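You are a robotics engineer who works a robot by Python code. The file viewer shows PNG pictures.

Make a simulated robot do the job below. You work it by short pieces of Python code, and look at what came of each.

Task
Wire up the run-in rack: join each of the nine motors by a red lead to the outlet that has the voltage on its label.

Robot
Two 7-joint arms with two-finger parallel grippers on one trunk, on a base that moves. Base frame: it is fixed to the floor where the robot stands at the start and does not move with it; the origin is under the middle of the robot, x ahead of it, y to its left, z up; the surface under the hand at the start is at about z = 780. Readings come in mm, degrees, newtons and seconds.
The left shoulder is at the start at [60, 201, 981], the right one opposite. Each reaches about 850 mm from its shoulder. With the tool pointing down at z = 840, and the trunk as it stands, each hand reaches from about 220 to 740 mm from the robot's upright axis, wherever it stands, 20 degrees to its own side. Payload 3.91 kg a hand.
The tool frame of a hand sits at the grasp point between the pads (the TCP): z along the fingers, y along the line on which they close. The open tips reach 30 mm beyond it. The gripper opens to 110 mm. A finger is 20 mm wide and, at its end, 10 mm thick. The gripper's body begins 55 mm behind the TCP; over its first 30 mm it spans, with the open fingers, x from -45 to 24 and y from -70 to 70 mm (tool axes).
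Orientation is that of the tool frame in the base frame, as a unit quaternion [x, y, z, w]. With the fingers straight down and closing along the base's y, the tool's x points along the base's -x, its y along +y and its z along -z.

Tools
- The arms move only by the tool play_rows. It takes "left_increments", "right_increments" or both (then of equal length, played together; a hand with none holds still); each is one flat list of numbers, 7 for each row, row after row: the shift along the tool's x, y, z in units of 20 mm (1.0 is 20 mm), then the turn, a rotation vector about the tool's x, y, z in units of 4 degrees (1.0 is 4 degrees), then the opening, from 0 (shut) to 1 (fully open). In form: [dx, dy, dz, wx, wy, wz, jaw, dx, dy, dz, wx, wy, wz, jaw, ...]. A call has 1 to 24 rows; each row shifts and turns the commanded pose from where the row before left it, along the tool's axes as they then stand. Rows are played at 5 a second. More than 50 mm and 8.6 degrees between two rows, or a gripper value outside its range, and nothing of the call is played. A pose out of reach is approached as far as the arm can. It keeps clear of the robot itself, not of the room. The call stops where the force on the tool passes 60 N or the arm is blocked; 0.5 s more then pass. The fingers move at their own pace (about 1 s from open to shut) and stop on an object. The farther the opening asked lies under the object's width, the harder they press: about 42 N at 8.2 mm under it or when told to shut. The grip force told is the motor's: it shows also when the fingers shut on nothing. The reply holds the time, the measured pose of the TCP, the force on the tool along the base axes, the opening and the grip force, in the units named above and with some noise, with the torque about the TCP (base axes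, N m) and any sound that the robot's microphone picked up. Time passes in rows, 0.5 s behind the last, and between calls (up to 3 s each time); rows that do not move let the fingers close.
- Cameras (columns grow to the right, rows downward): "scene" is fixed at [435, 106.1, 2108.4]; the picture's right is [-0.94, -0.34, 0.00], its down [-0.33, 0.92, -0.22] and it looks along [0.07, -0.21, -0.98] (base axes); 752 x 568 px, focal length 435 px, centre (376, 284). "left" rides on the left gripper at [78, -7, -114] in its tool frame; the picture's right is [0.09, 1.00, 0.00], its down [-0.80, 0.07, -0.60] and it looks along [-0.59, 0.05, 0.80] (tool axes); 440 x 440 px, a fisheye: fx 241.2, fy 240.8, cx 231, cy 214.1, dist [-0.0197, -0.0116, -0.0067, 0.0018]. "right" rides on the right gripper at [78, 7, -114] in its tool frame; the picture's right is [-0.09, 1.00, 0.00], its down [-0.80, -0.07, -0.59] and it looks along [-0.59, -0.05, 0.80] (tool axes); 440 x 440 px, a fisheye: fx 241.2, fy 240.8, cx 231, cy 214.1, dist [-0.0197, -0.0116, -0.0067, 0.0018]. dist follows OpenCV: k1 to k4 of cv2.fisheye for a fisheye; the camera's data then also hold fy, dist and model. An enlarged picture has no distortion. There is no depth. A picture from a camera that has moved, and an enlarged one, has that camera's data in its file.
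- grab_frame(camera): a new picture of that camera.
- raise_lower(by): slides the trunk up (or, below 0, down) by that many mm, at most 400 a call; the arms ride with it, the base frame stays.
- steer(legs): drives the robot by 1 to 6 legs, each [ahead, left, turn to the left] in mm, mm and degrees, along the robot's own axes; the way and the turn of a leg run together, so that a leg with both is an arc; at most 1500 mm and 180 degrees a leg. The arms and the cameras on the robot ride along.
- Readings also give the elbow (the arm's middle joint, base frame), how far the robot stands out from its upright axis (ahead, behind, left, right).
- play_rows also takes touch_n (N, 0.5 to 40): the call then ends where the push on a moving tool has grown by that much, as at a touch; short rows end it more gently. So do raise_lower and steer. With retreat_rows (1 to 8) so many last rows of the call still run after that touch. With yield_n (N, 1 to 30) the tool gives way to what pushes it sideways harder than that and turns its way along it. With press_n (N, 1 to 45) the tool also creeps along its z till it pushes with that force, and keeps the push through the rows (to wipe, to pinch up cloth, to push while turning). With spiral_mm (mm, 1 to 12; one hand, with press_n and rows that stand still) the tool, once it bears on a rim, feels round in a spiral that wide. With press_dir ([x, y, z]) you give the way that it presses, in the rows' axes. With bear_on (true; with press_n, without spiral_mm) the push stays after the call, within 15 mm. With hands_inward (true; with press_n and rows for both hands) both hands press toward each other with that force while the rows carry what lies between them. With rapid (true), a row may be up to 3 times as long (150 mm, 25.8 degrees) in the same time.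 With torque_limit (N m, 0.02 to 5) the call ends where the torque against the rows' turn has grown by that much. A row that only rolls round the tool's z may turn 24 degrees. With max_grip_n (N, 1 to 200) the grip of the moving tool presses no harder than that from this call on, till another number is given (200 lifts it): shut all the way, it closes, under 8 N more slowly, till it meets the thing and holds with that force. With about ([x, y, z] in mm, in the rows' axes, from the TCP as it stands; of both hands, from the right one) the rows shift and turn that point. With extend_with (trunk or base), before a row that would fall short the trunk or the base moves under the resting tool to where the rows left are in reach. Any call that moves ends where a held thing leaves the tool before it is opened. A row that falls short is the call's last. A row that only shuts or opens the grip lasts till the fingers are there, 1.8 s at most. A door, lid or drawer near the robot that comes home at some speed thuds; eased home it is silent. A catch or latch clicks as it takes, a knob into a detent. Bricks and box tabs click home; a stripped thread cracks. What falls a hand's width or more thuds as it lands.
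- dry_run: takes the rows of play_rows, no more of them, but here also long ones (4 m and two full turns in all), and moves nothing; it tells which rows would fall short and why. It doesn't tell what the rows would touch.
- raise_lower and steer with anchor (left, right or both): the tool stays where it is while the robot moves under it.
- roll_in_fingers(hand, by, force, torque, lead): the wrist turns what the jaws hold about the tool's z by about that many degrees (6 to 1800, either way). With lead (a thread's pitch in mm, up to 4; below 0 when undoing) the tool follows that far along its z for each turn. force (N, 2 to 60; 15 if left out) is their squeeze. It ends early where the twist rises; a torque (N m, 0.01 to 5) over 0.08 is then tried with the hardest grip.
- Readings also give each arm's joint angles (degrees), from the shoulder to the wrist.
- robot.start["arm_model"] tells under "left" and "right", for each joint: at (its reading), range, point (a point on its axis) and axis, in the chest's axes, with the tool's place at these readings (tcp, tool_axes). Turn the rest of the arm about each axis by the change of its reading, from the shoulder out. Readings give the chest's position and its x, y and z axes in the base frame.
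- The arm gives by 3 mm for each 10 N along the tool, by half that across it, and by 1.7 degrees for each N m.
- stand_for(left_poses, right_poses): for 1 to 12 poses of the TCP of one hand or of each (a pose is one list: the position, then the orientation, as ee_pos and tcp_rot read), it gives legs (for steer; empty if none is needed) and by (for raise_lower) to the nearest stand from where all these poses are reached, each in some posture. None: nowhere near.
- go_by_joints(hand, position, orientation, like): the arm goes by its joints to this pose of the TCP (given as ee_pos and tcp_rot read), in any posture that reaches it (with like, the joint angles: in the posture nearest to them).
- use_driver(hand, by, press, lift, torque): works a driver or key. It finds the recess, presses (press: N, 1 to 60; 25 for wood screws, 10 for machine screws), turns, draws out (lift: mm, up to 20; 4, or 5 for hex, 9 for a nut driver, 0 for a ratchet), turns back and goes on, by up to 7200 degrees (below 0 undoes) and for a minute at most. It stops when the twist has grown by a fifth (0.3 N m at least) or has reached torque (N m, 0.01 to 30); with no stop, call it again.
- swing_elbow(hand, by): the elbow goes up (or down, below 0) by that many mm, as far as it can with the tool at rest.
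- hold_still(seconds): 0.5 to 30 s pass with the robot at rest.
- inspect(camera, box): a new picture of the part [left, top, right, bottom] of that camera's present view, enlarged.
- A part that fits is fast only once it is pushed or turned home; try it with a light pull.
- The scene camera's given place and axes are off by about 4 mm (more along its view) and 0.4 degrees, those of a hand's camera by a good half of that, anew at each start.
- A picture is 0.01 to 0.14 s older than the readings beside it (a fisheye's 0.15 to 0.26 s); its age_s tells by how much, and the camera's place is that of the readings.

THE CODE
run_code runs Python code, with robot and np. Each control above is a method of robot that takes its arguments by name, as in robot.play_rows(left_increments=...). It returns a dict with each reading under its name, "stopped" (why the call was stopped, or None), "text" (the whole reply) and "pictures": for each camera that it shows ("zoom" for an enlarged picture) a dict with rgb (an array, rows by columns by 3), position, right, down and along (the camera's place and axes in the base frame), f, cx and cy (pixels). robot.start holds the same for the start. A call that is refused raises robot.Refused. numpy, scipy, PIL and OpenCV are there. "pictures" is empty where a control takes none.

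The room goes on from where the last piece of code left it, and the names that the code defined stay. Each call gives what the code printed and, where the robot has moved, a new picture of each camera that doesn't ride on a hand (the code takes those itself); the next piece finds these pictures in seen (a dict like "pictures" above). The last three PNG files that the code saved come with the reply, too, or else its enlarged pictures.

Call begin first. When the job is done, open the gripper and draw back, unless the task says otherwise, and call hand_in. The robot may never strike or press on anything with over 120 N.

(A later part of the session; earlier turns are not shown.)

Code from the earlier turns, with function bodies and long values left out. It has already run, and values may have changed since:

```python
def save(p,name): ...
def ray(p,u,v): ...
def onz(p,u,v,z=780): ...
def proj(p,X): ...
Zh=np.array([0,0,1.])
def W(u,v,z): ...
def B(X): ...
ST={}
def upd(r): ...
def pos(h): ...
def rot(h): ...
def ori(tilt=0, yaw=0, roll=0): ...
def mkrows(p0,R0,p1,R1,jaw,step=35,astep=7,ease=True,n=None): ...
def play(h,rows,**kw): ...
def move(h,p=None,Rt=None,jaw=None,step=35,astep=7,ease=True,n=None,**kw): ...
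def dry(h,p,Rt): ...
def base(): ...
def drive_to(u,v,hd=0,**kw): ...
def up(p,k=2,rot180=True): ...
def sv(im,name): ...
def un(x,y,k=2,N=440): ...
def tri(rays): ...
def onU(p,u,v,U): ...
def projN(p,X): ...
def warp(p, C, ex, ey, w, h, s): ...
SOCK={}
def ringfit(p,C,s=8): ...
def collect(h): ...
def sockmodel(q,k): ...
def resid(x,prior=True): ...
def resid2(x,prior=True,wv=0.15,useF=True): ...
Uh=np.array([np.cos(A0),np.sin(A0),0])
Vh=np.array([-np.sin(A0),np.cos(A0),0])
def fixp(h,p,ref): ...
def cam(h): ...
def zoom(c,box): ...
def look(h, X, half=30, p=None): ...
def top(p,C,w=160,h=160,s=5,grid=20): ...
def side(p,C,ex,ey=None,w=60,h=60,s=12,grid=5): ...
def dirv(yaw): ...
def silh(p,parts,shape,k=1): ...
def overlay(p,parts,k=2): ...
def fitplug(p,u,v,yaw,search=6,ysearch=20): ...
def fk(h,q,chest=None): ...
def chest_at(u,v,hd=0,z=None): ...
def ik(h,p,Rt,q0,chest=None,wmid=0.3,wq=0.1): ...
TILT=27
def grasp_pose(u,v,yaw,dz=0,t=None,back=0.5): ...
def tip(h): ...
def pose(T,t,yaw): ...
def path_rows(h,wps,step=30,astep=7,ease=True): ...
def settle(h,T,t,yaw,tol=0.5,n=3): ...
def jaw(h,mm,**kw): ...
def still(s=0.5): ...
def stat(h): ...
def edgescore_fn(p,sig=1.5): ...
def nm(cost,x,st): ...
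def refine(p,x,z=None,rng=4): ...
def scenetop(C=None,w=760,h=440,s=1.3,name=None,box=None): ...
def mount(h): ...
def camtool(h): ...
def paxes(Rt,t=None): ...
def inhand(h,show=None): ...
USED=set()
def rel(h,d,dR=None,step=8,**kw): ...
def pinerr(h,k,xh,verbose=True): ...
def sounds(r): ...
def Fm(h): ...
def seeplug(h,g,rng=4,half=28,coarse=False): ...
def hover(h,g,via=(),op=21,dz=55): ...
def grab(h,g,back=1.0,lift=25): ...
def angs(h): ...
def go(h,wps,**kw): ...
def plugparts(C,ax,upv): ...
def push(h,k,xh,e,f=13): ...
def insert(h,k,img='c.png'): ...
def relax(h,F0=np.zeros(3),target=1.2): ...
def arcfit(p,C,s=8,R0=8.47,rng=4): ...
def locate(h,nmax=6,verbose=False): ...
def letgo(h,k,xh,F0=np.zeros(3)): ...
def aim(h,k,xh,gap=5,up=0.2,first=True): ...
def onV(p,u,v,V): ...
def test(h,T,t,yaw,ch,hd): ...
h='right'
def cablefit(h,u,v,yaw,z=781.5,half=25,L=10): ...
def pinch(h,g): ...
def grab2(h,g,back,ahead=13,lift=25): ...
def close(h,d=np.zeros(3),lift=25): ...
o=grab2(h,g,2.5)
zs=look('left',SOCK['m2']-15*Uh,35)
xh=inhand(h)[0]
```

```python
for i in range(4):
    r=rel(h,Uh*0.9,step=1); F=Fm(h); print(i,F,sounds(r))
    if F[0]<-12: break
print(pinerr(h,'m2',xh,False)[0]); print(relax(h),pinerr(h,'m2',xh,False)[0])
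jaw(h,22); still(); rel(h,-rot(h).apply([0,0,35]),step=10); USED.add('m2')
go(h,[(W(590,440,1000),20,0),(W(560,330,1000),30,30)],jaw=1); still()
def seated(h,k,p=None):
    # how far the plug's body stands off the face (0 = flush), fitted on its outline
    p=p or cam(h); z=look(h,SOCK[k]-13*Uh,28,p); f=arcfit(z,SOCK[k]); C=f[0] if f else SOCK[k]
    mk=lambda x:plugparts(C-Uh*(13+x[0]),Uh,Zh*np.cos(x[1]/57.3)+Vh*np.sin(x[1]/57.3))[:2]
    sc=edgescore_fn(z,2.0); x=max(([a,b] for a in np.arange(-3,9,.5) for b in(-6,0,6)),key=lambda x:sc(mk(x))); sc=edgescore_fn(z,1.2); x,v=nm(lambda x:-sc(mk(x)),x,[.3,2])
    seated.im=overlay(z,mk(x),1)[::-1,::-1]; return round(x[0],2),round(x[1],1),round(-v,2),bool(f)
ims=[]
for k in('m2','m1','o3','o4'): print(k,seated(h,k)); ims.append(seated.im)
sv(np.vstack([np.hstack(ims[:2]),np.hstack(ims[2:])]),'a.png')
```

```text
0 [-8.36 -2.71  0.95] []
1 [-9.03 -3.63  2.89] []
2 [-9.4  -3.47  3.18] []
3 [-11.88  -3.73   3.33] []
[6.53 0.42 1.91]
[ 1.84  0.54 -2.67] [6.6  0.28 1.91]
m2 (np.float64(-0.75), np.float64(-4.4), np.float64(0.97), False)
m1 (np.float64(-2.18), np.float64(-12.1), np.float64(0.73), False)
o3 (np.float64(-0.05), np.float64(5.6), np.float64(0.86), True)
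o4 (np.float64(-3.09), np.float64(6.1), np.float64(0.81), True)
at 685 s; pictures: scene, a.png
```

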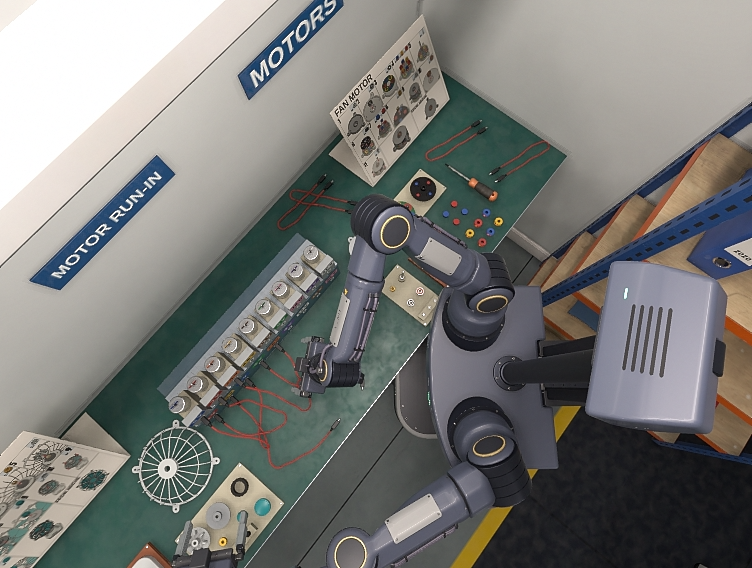

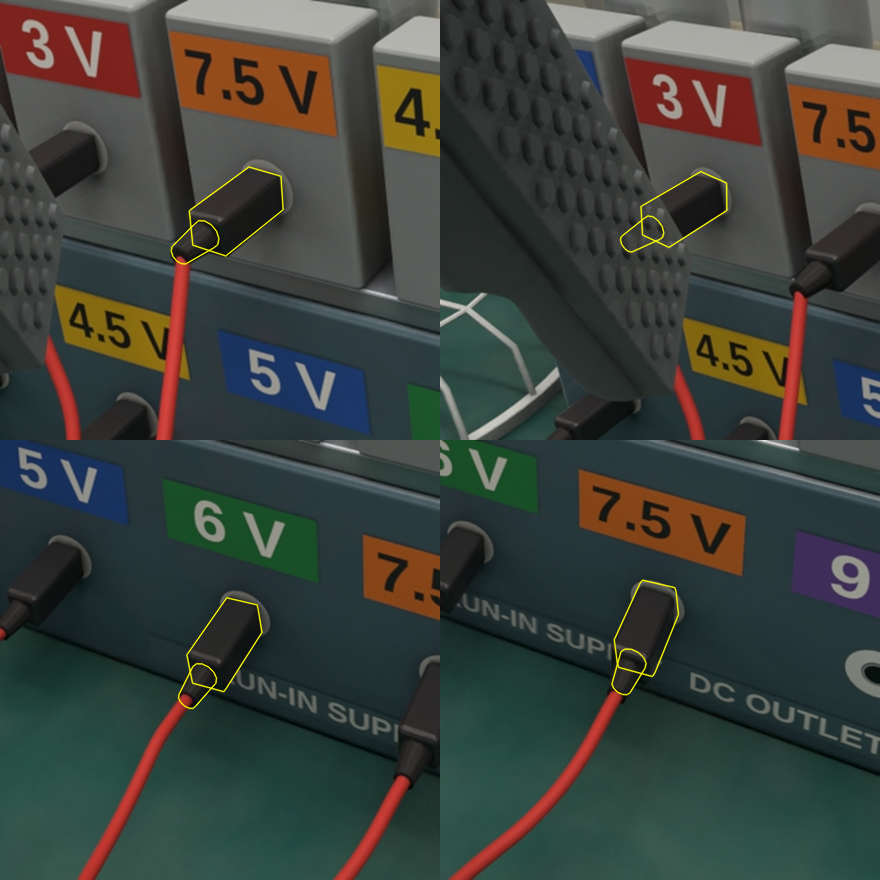

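```python
go('right',[(W(560,150,1080),10,20),(W(640,-50,1150),5,20)])
h='left'
go(h,[(W(420,560,1020),20,-40),(W(440,440,940),0,-50)]); still(); stat(h); p=cam(h); sv(top(p,W(520,440,783),420,340,2.2),'a.png')
x,sc=seeplug(h,[402,405,-90],coarse=True); print(x,sc)
g=hover(h,x); sv(seeplug.im,'b.png')
```

```text
left tip [440.51 438.65 938.2 ] ang [ -0.26 -49.74] F [-0.19 -0.07  0.  ] open 109.4 grip 0.1 q [11.2, 45.4, 30.7, 97.0, -50.3, 58.9, -43.7]
[402.39 407.72 -88.68] 0.9562102784678593
hover fit [404.31 408.42 -88.94] 0.92
left tip [401.46 408.24 840.95] ang [ 27.32 -88.99] F [-0.47 -0.17  1.1 ] open 21.0 grip 0.0 q [34.5, 64.4, 43.2, 92.6, -44.7, 61.0, -99.4]
at 696 s; pictures: scene, a.png, b.png
```

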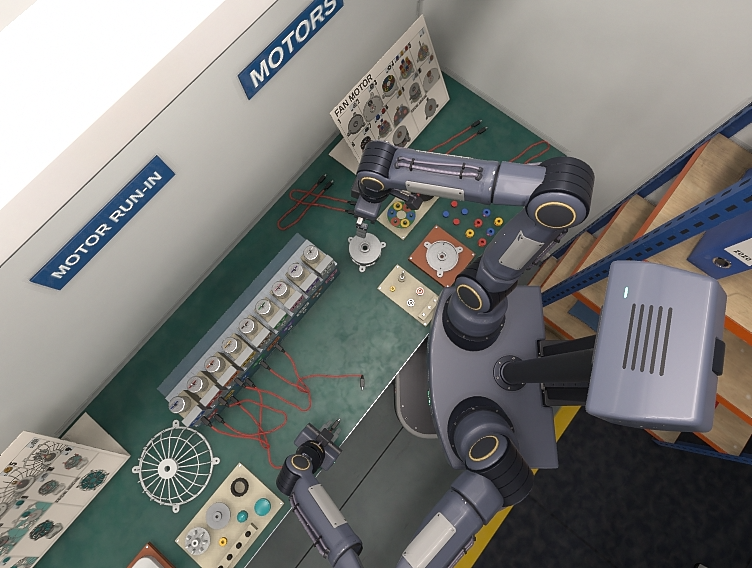

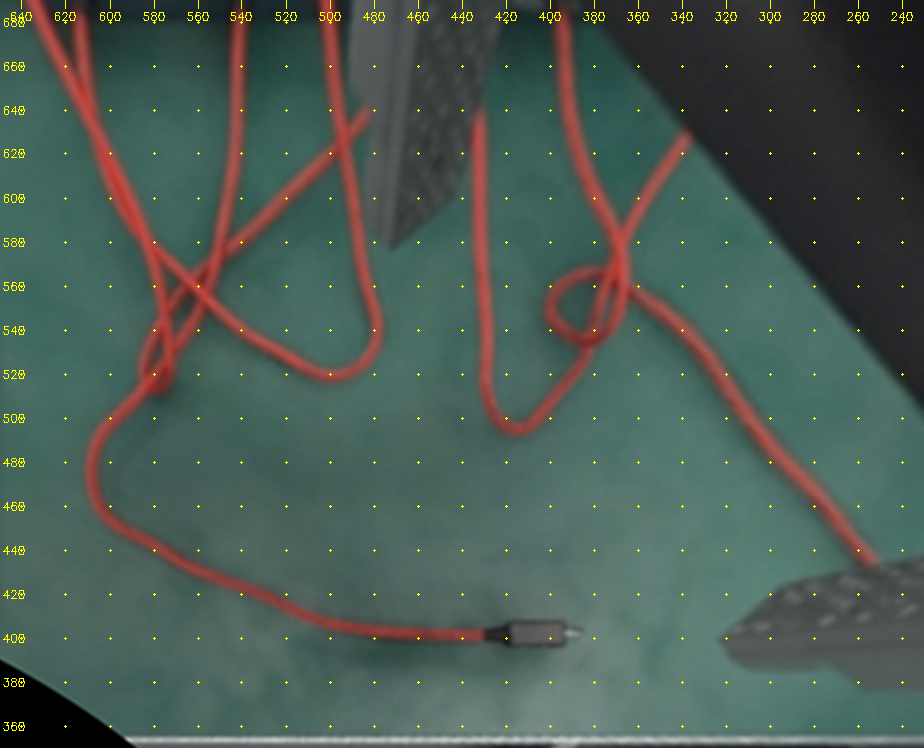

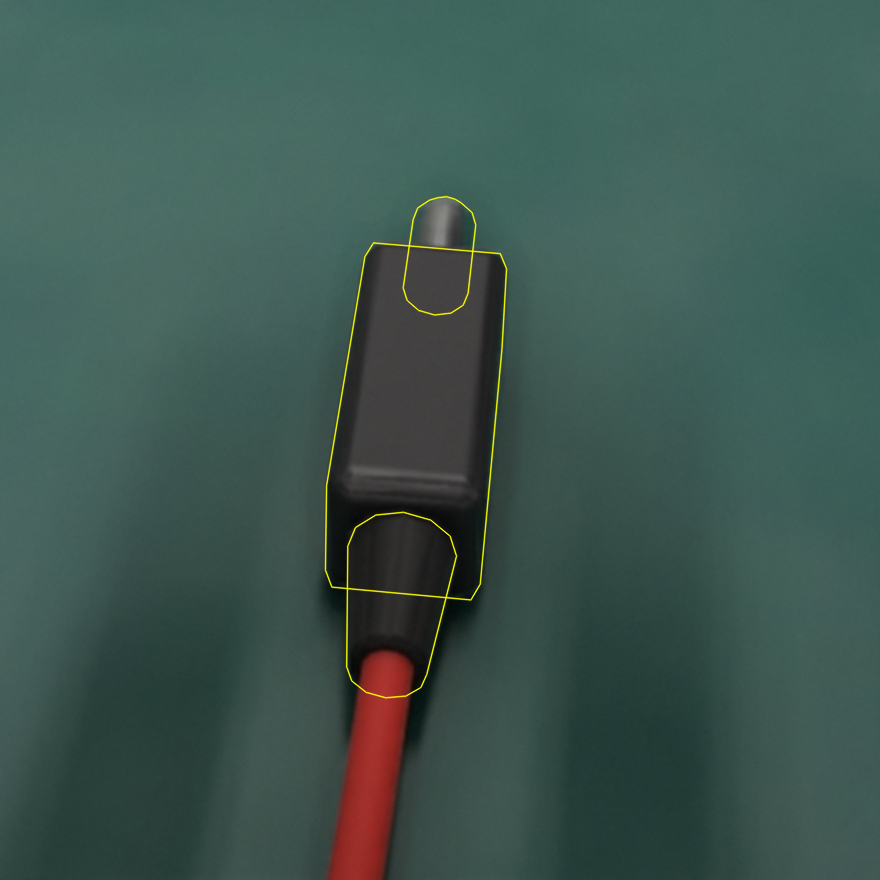

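```python
xh=grab(h,g,back=1.5,lift=25); sv(inhand.im,'b.png')
if xh is not None:
    r=go(h,[(W(450,440,900),TILT,-70),(W(520,430,960),TILT,-25),(W(585,408,945),TILT,0),(W(630,406,922),TILT,0)],step=8,astep=4,touch_n=3); still(); stat(h)
    sv(up(cam(h)),'a.png'); print(inhand(h,'c.png'))
```

```text
low fit [403.82 409.23 -88.96] 0.9 [-0.98 -0.52  0.  ]
STOPPED: stopped in row 9 (left hand): the force on the tool changed by as much as was asked; the commanded pose now lies on the row's line, as far along as the tool got
left tip [403.06 409.72 785.05] ang [ 26.91 -89.03] F [ 0.59 -1.07  0.  ] open 21.0 grip 0.0 q [33.8, 70.9, 38.8, 88.8, -48.0, 57.3, -100.9]
 down fit [404.67 406.02 -89.33] 0.91 [ 0.6  -2.25  0.  ] 785.8730000222725
left tip [405.56 406.45 784.34] ang [ 26.89 -88.99] F [ 0.33  1.18 -0.5 ] open 10.7 grip 42.2 q [33.6, 70.8, 38.7, 89.3, -48.1, 56.8, -100.5]
 in hand [0.03 0.63] 0.82
left tip [630.24 407.45 922.92] ang [27.21 -0.09] F [ 0.07 -0.19 -0.1 ] open 10.6 grip 41.9 q [-9.0, 56.1, 11.1, 82.8, -37.6, 26.4, 2.0]
(array([-0.25,  0.61]), np.float64(0.8180159626543916))
at 720 s; pictures: scene, b.png, a.png, c.png
```

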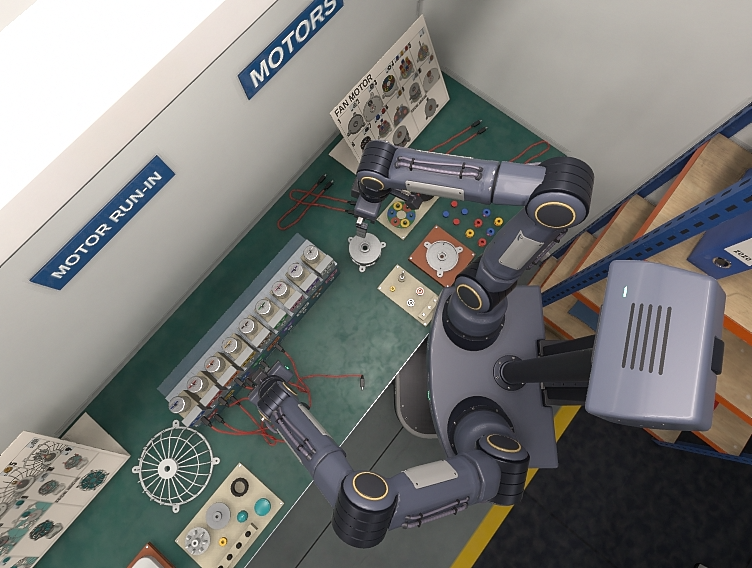

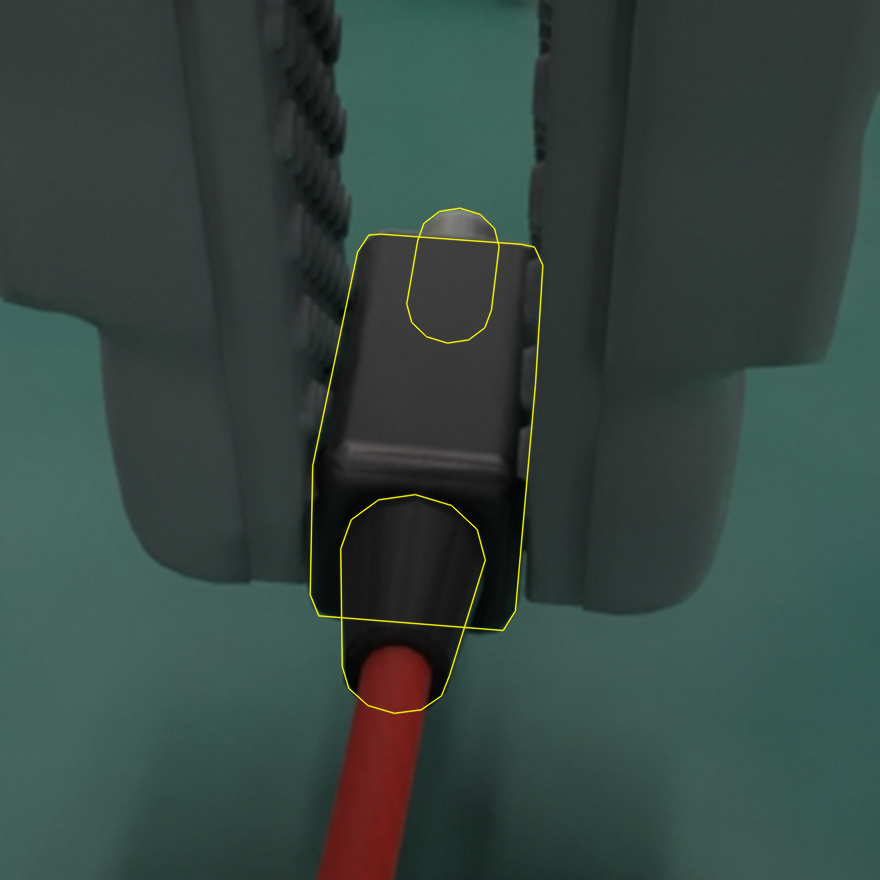

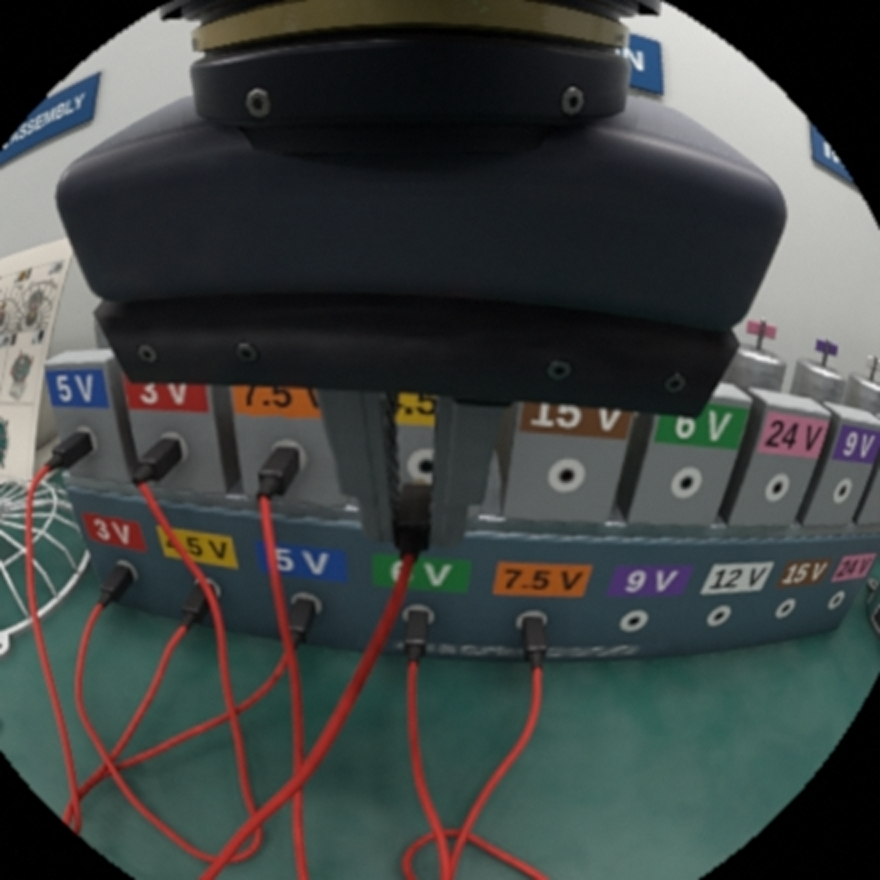

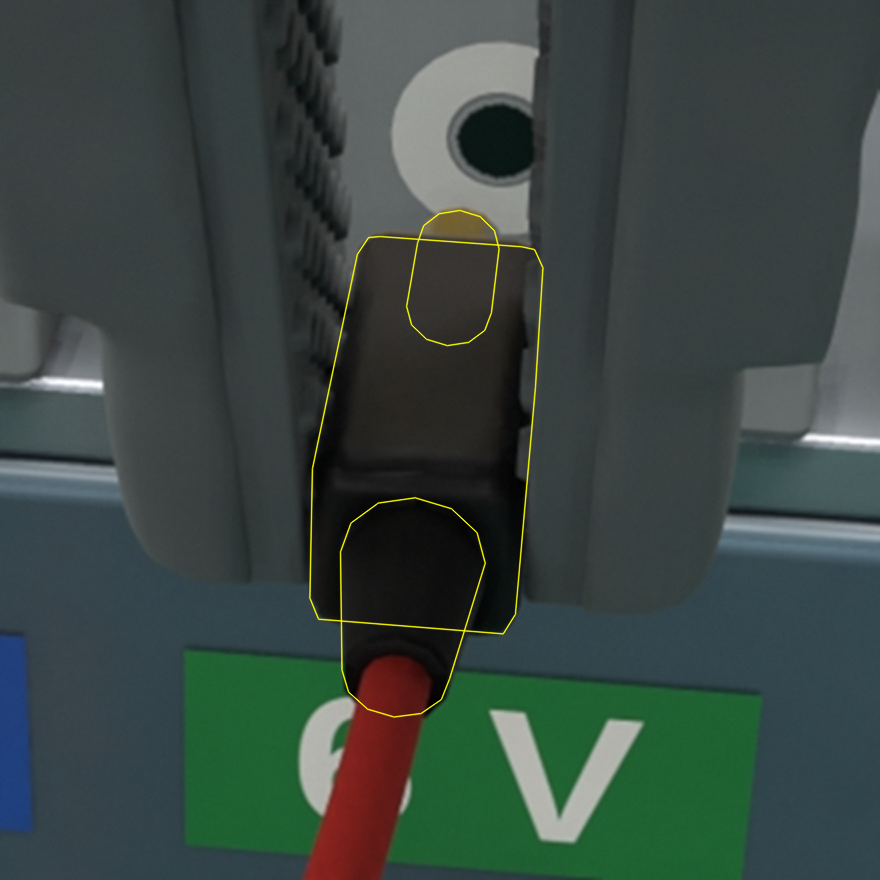

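```python
ok=insert(h,'m3')
if ok:
    go(h,[(W(590,410,1000),20,0),(W(480,420,1020),10,0)],jaw=1); still(); sv(up(cam(h)),'a.png')
    go(h,[(W(330,480,1200),10,30)])
```

```text
in hand [-0.24  0.6 ] 0.82
  aim [-5.39 -0.64  0.44] 6 0.13
  aim [-5.49 -0.62  0.4 ] 6 0.12
  aim [-4.87  0.28 -0.57] 6 0.09
  aim [-5.39 -0.65  0.66] 6 0.19
  aim [-4.72  0.43 -0.18] 6 0.41
left tip [656.86 406.24 914.2 ] ang [26.68  0.08] F [-0.76  0.05 -0.8 ] open 10.6 grip 42.6 q [-9.8, 60.9, 12.1, 75.6, -36.8, 29.5, 0.7]
STOPPED: stopped in row 21 (left hand): the force on the tool changed by as much as was asked; the commanded pose now lies on the row's line, as far along as the tool got
  push ['heard: snap'] F [-2.36 -1.97 -1.35] pin [ 9.71  0.18 -0.56]
  pull [ 1.71  0.36 -3.45] pin [ 9.73  0.14 -0.52]
at 744 s; pictures: scene, c.png, a.png
```

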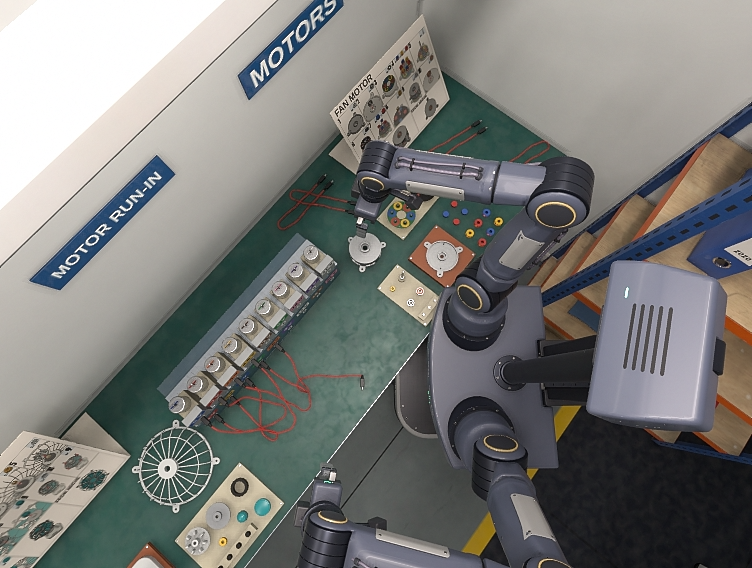

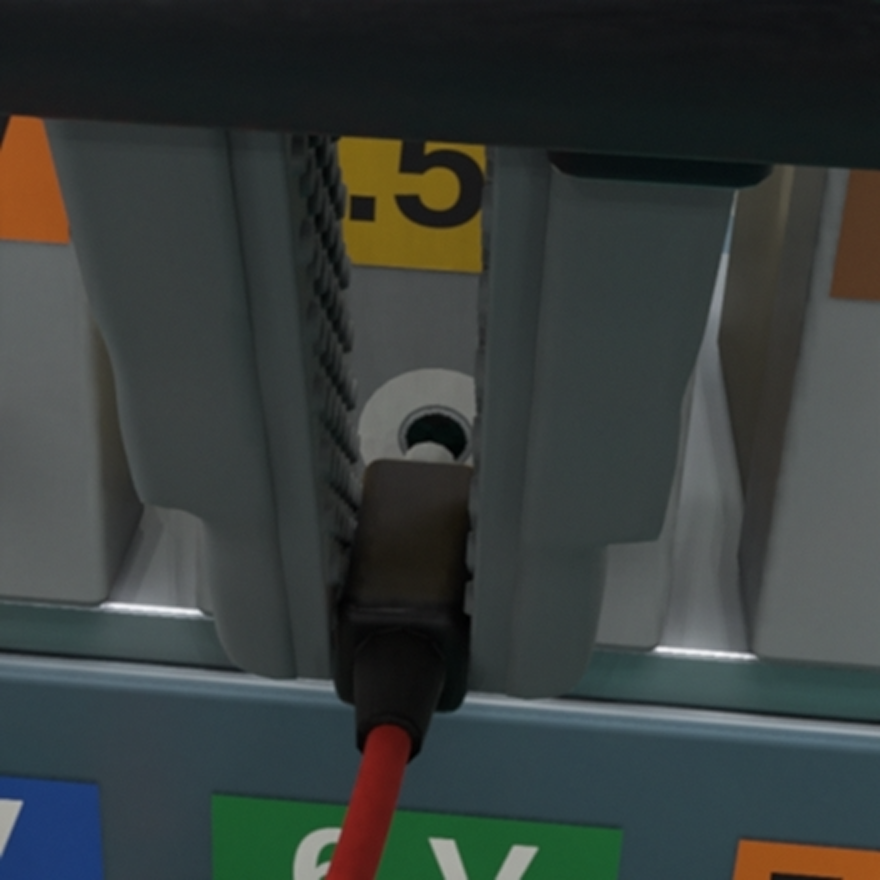

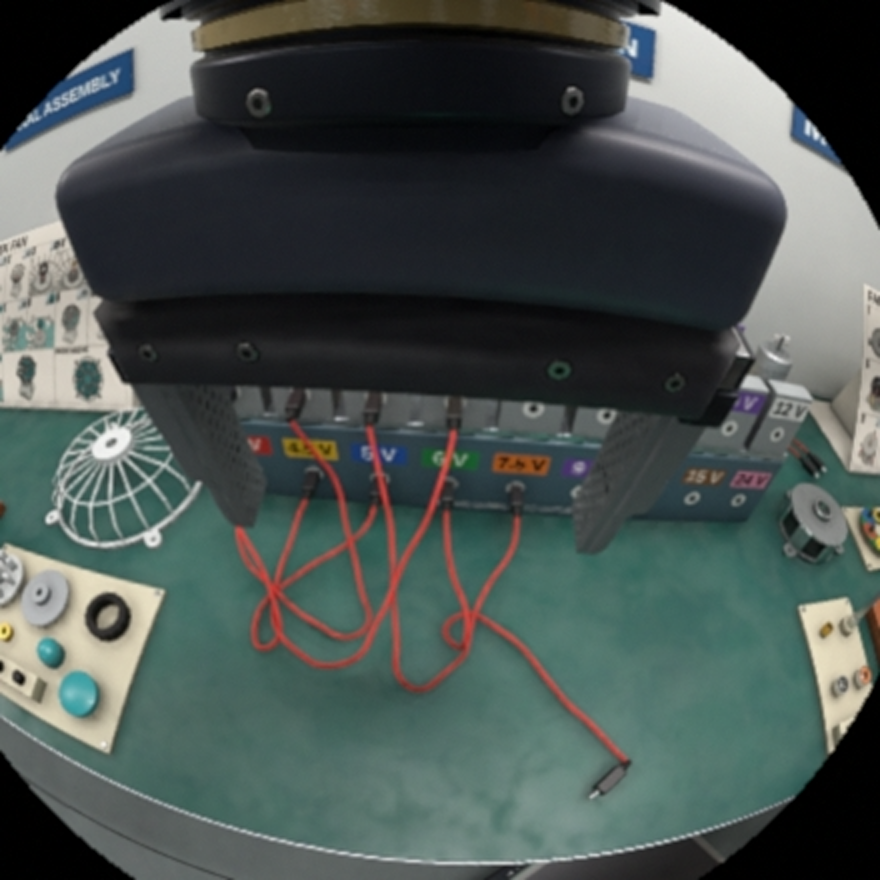

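```python
h='right'
go(h,[(W(800,-40,1020),0,60),(W(880,-30,900),0,88)],jaw=0.5,step=25); still(); p=cam(h); sv(top(p,W(880,-70,783),320,260,2.6),'a.png')
g,sd,fr=cablefit(h,906,-12,90); print(g,sd,fr)
go(h,[(W(g[0],g[1],830),0,g[2])],jaw=18/110,step=20); still(); stat(h)
g,sd,fr=cablefit(h,*g); print(g,sd,fr); sv(up(cam(h)),'b.png'); print(B(ST['right_elbow']),ST['chest position'])
```

```text
[908.72 -12.    92.57] 0.0690791093492895 1.0
right tip [908.73 -11.02 829.9 ] ang [-0.18 92.33] F [ 0.75  0.58 -0.5 ] open 18.4 grip 0.0 q [41.9, 62.8, 25.0, 50.8, -44.3, 64.3, -66.1]
[908.53 -12.01  92.69] 0.06627603839109433 1.0
[ 656.34 -138.65 1204.9 ] [155.5, -29.9, 1125.3]
at 752 s; pictures: scene, a.png, b.png
```

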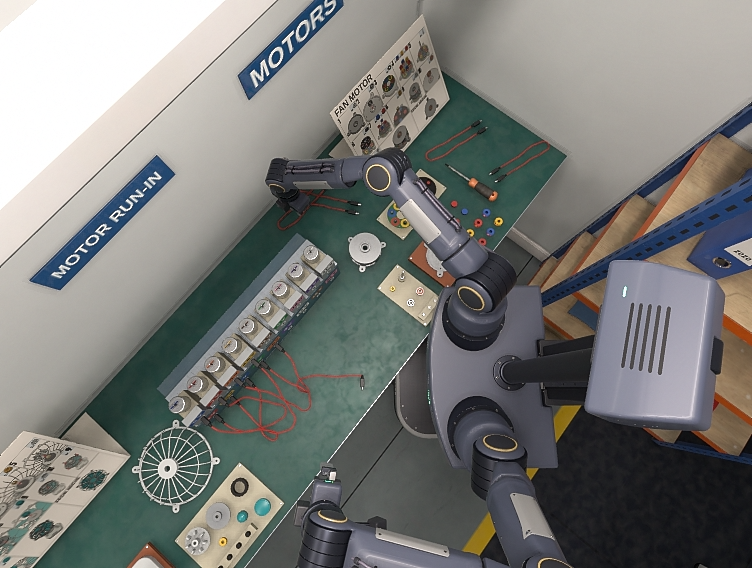

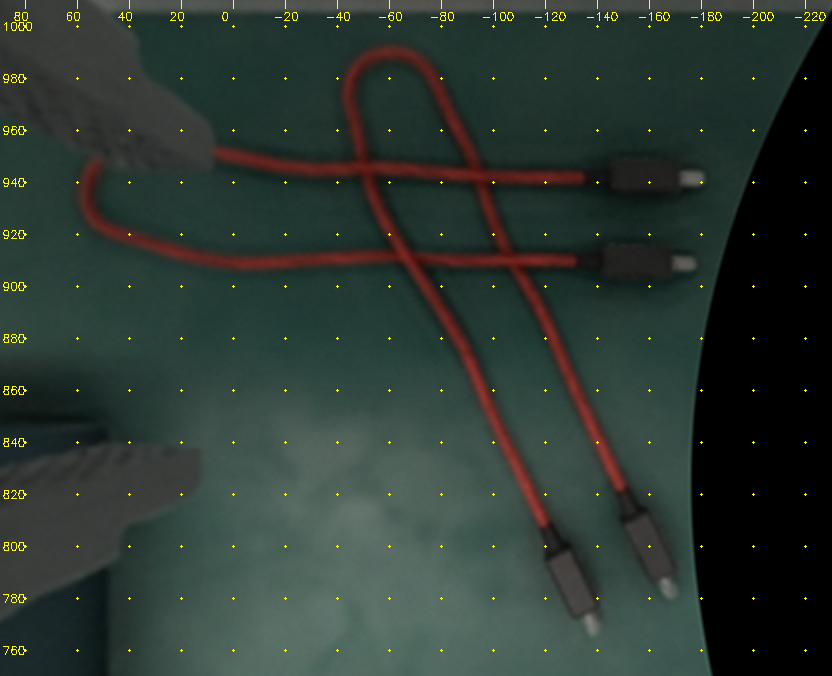

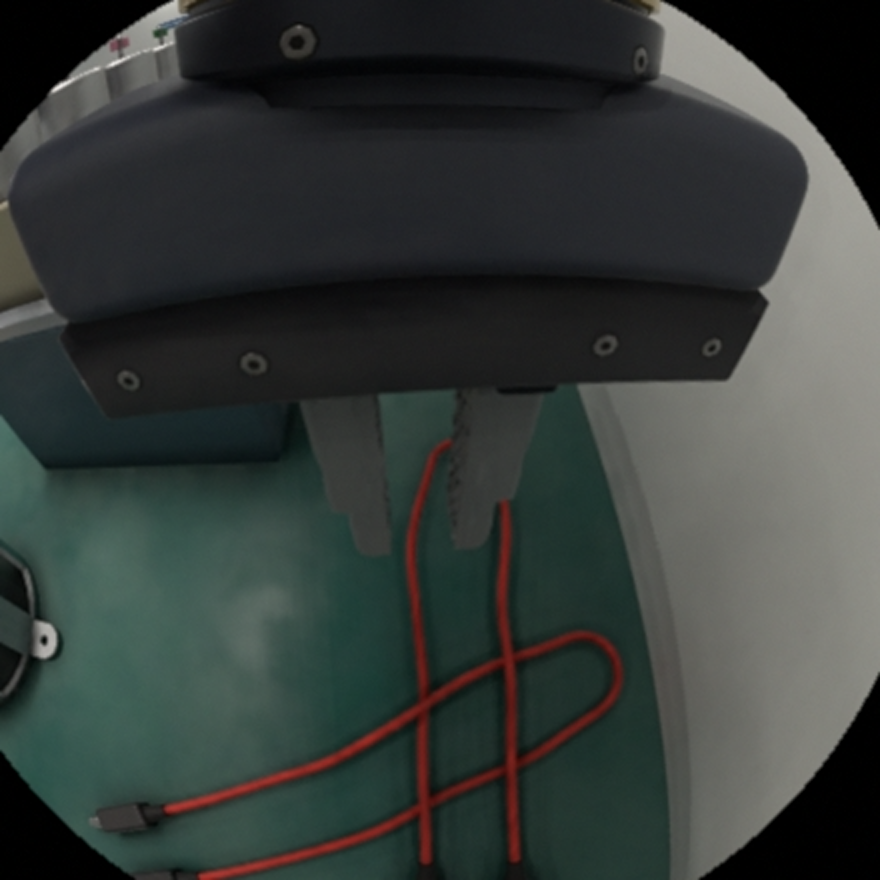

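```python
if pinch(h,g):
    go(h,[(W(912,-10,812),0,91)],step=8)
    r=go(h,[(W(914,60,815),0,90),(W(914,118,818),0,90)],step=5,touch_n=4); still(); stat(h); print(B(ST['right_elbow']),ST['chest position'])
    sv(up(cam(h)),'a.png'); z=zoom('scene',[235,130,425,290]); sv(top(z,W(870,-30,783),420,300,2.2,20),'b.png')
```

```text
STOPPED: stopped in row 13 (right hand): the force on the tool changed by as much as was asked; the commanded pose now lies on the row's line, as far along as the tool got
right tip [907.06 -13.05 779.8 ] ang [-0.09 93.06] F [ 0.01 -0.95  0.8 ] open 18.4 grip 0.1 q [43.0, 68.3, 25.0, 49.0, -46.7, 60.7, -66.3]
right tip [907.39 -13.47 780.1 ] ang [-0.23 92.9 ] F [ 0.79 -0.15  1.2 ] open 2.6 grip 21.6 q [43.0, 68.1, 24.8, 49.4, -46.8, 60.2, -66.1]
right tip [907.94 -12.63 805.  ] ang [-0.23 92.9 ] F [ 0.48 -0.15  0.6 ] open 2.6 grip 21.6 q [42.7, 65.1, 25.2, 50.8, -45.9, 61.9, -66.0]
right tip [914.6  119.77 818.9 ] ang [-0.03 90.1 ] F [0.75 0.26 0.5 ] open 2.6 grip 21.5 q [26.7, 75.3, 23.4, 32.0, -44.2, 71.4, -58.4]
[ 661.9   -33.91 1155.3 ] [155.7, -29.5, 1125.1]
at 769 s; pictures: scene, a.png, b.png
```

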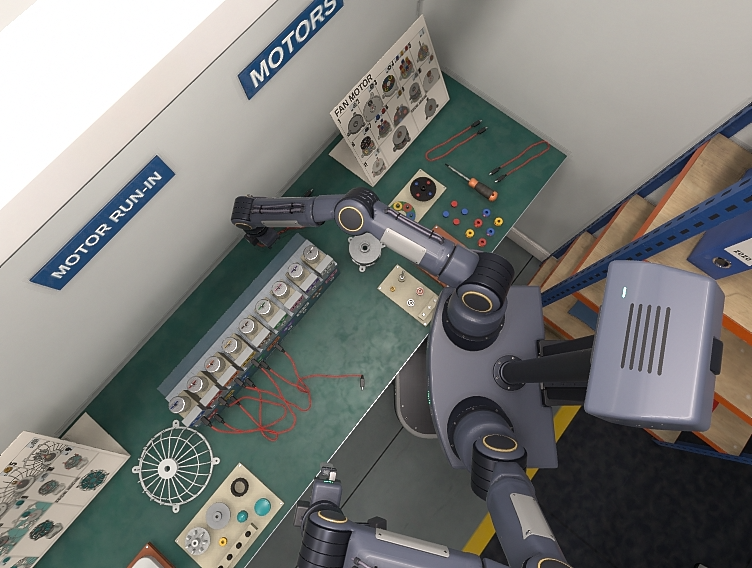

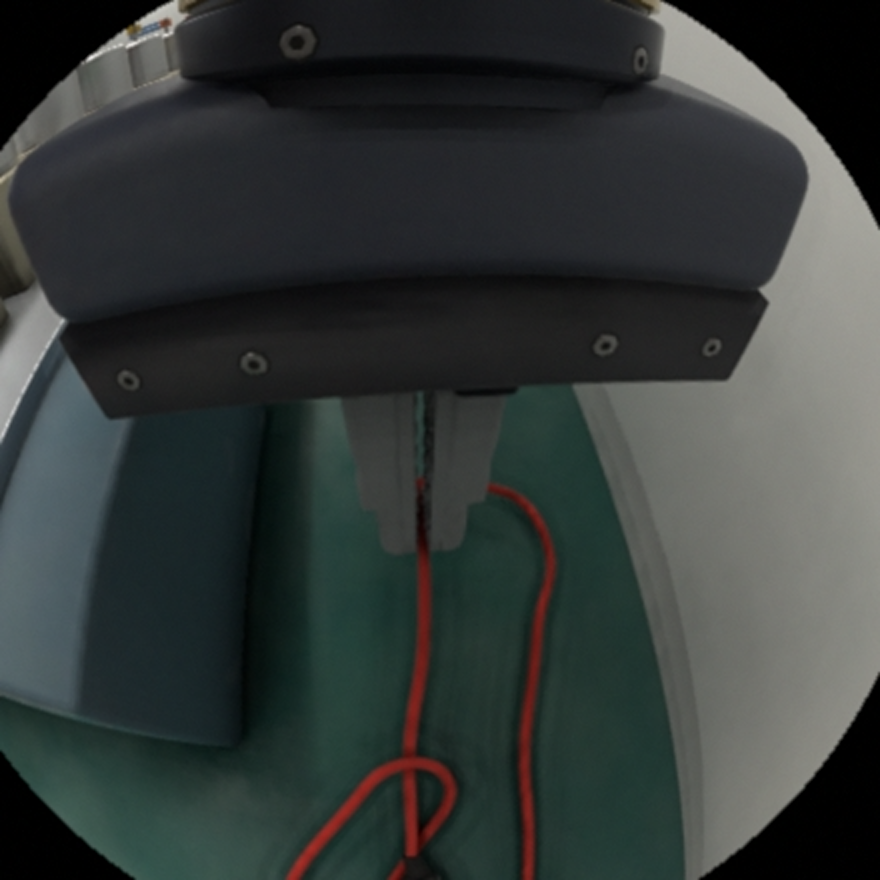

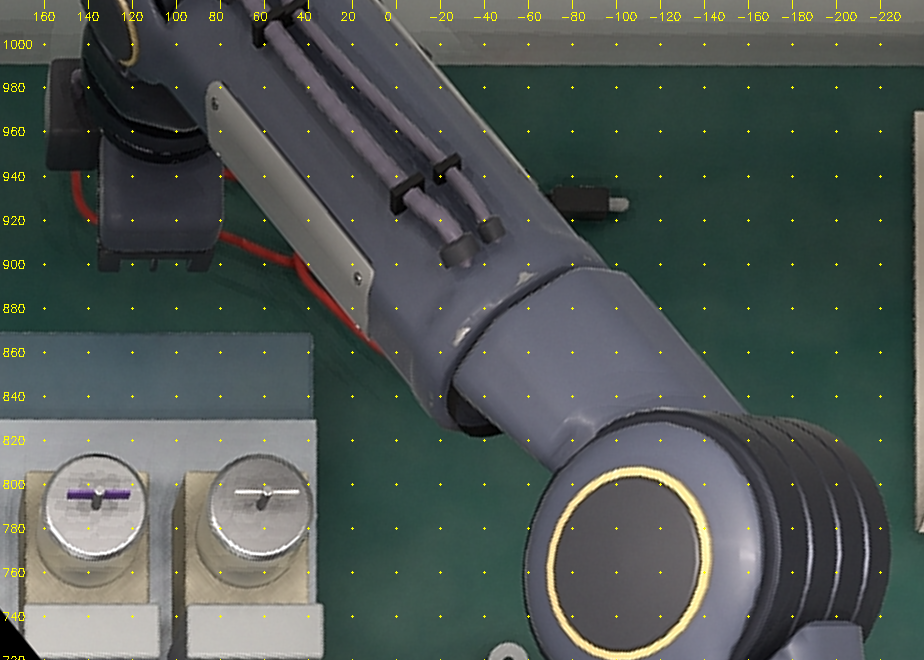

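```python
go(h,[(W(912,100,870),0,90),(W(908,70,920),0,90)],step=6); still(1); sv(up(cam(h)),'a.png')
go(h,[(W(905,55,970),0,90)],step=5); still(1); sv(up(cam(h)),'b.png'); sv(up(look(h,W(900,20,800),90)),'c.png')
```

```text
at 779 s; pictures: scene, a.png, b.png, c.png
```

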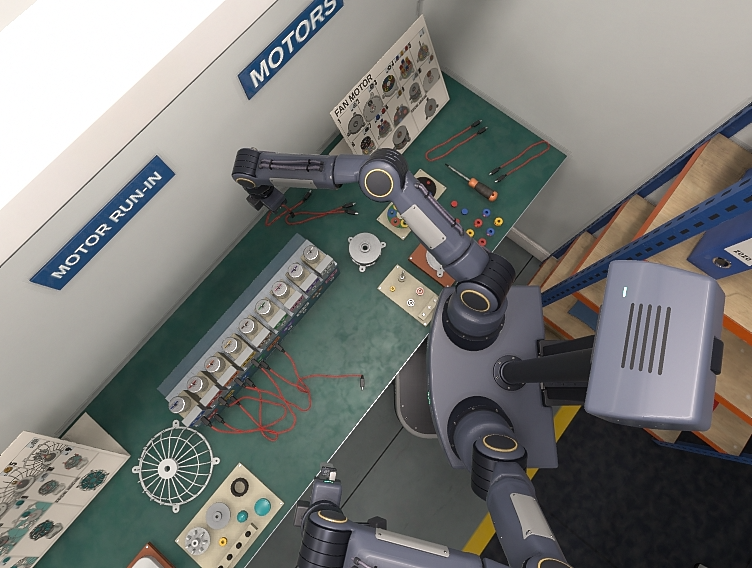

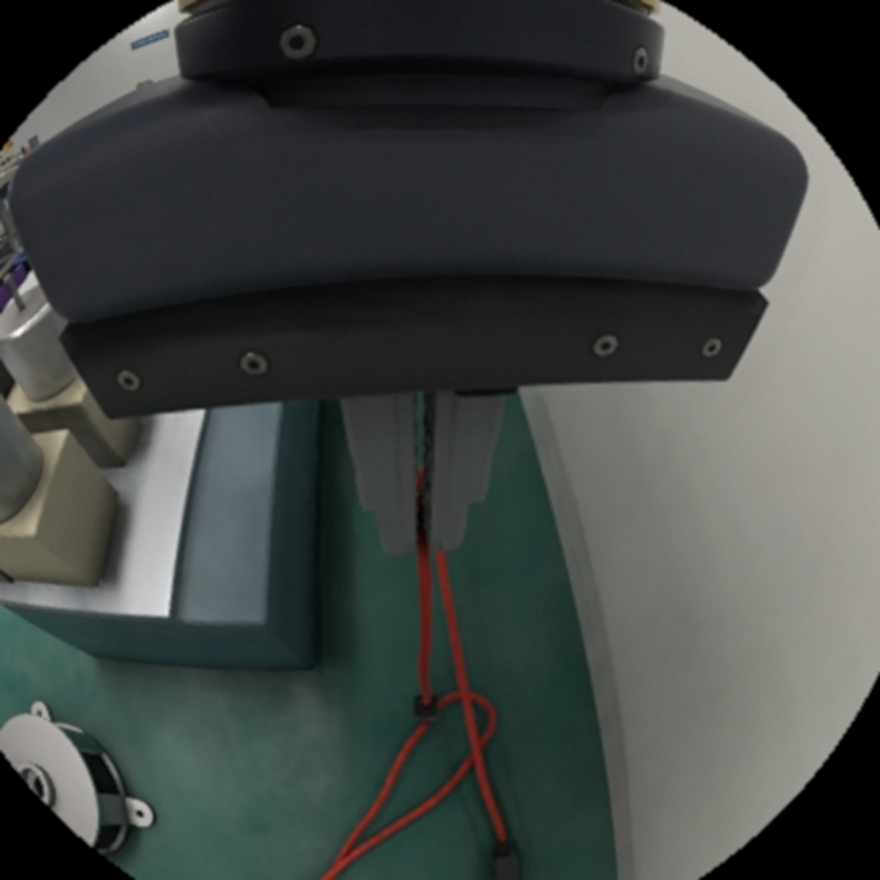

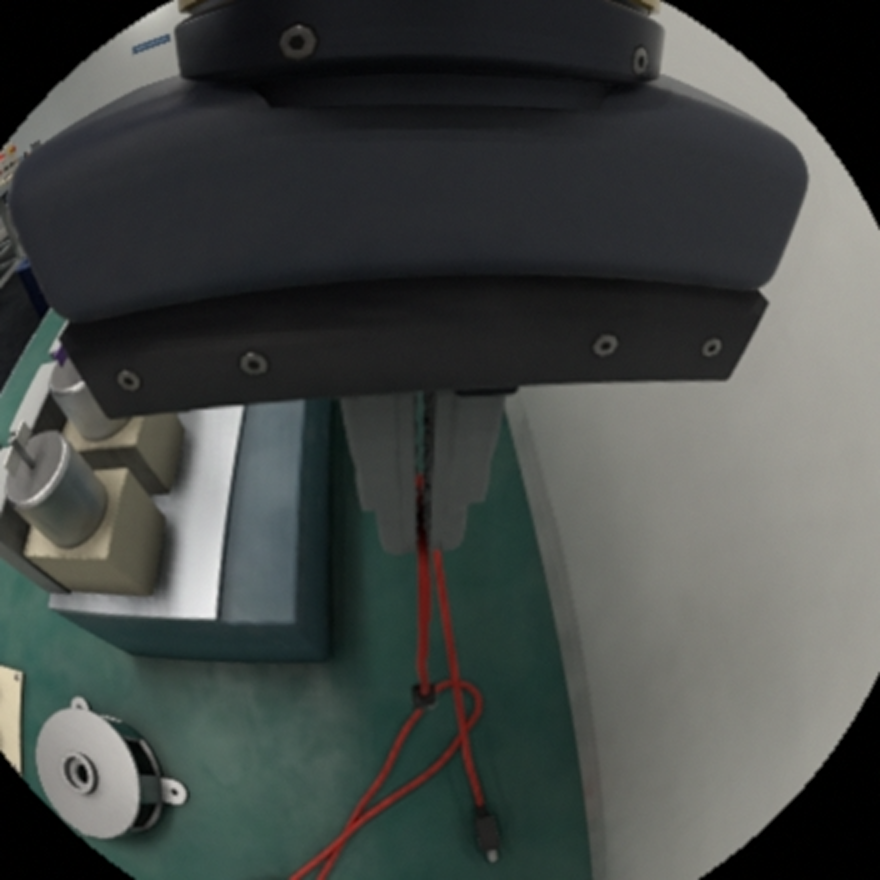

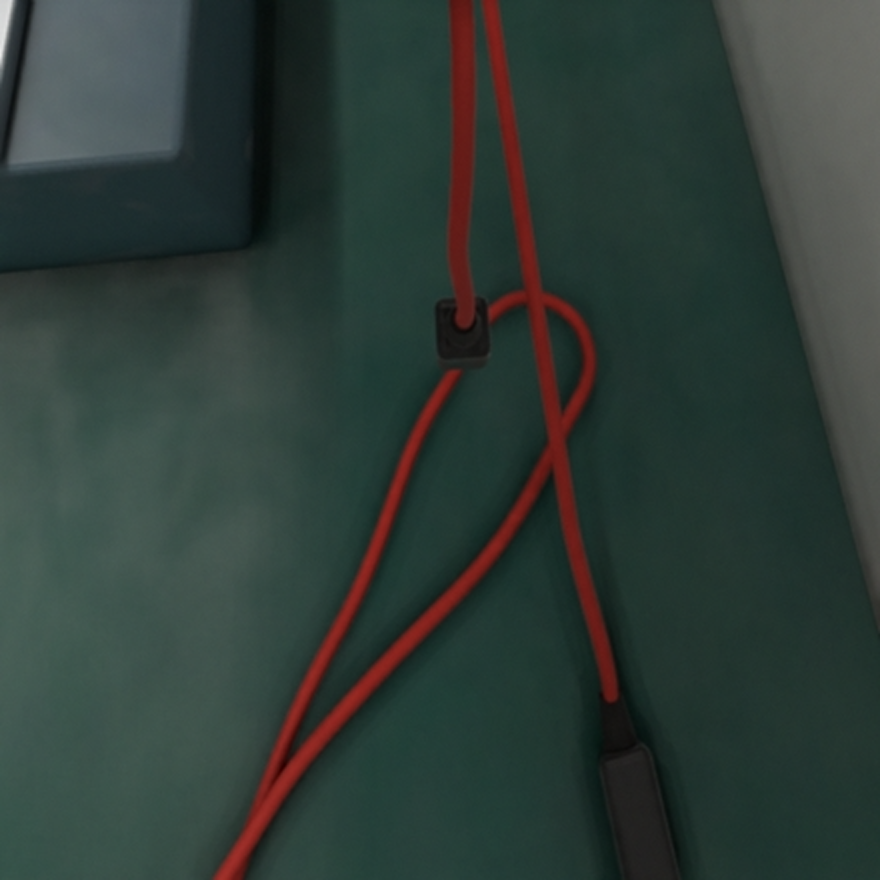

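```python
go(h,[(W(900,0,1060),3,85),(W(860,-50,1200),10,70)],step=10); still(1.5); sv(up(cam(h)),'a.png')
go(h,[(W(640,-50,1200),10,30),(W(530,20,1170),5,5),(W(525,75,1110),0,0)],step=12,astep=5); still(2); stat(h)
go(h,[(W(525,80,1070),0,0),(W(525,130,1000),0,0),(W(525,200,900),0,0),(W(525,262,810),0,0),(W(525,270,793),0,0)],step=9); still(); stat(h)
jaw(h,16,max_grip_n=200); go(h,[(W(525,270,840),0,0),(W(550,170,960),-5,0)],step=15); jaw(h,110); still(); p=cam(h); sv(top(p,W(520,200,783),420,340,2.2),'b.png')
```

```text
right tip [ 526.11   76.88 1107.2 ] ang [ 0.23 -0.26] F [0.18 0.7  0.1 ] open 2.6 grip 21.5 q [74.6, -19.6, 77.5, 117.6, -1.0, 67.3, 42.4]
right tip [523.59 270.56 794.2 ] ang [ 0.23 -0.26] F [ 0.19  0.07 -0.4 ] open 2.6 grip 21.5 q [128.2, -78.1, 132.1, 99.5, 56.7, 36.4, 19.3]
at 816 s; pictures: scene, a.png, b.png
```

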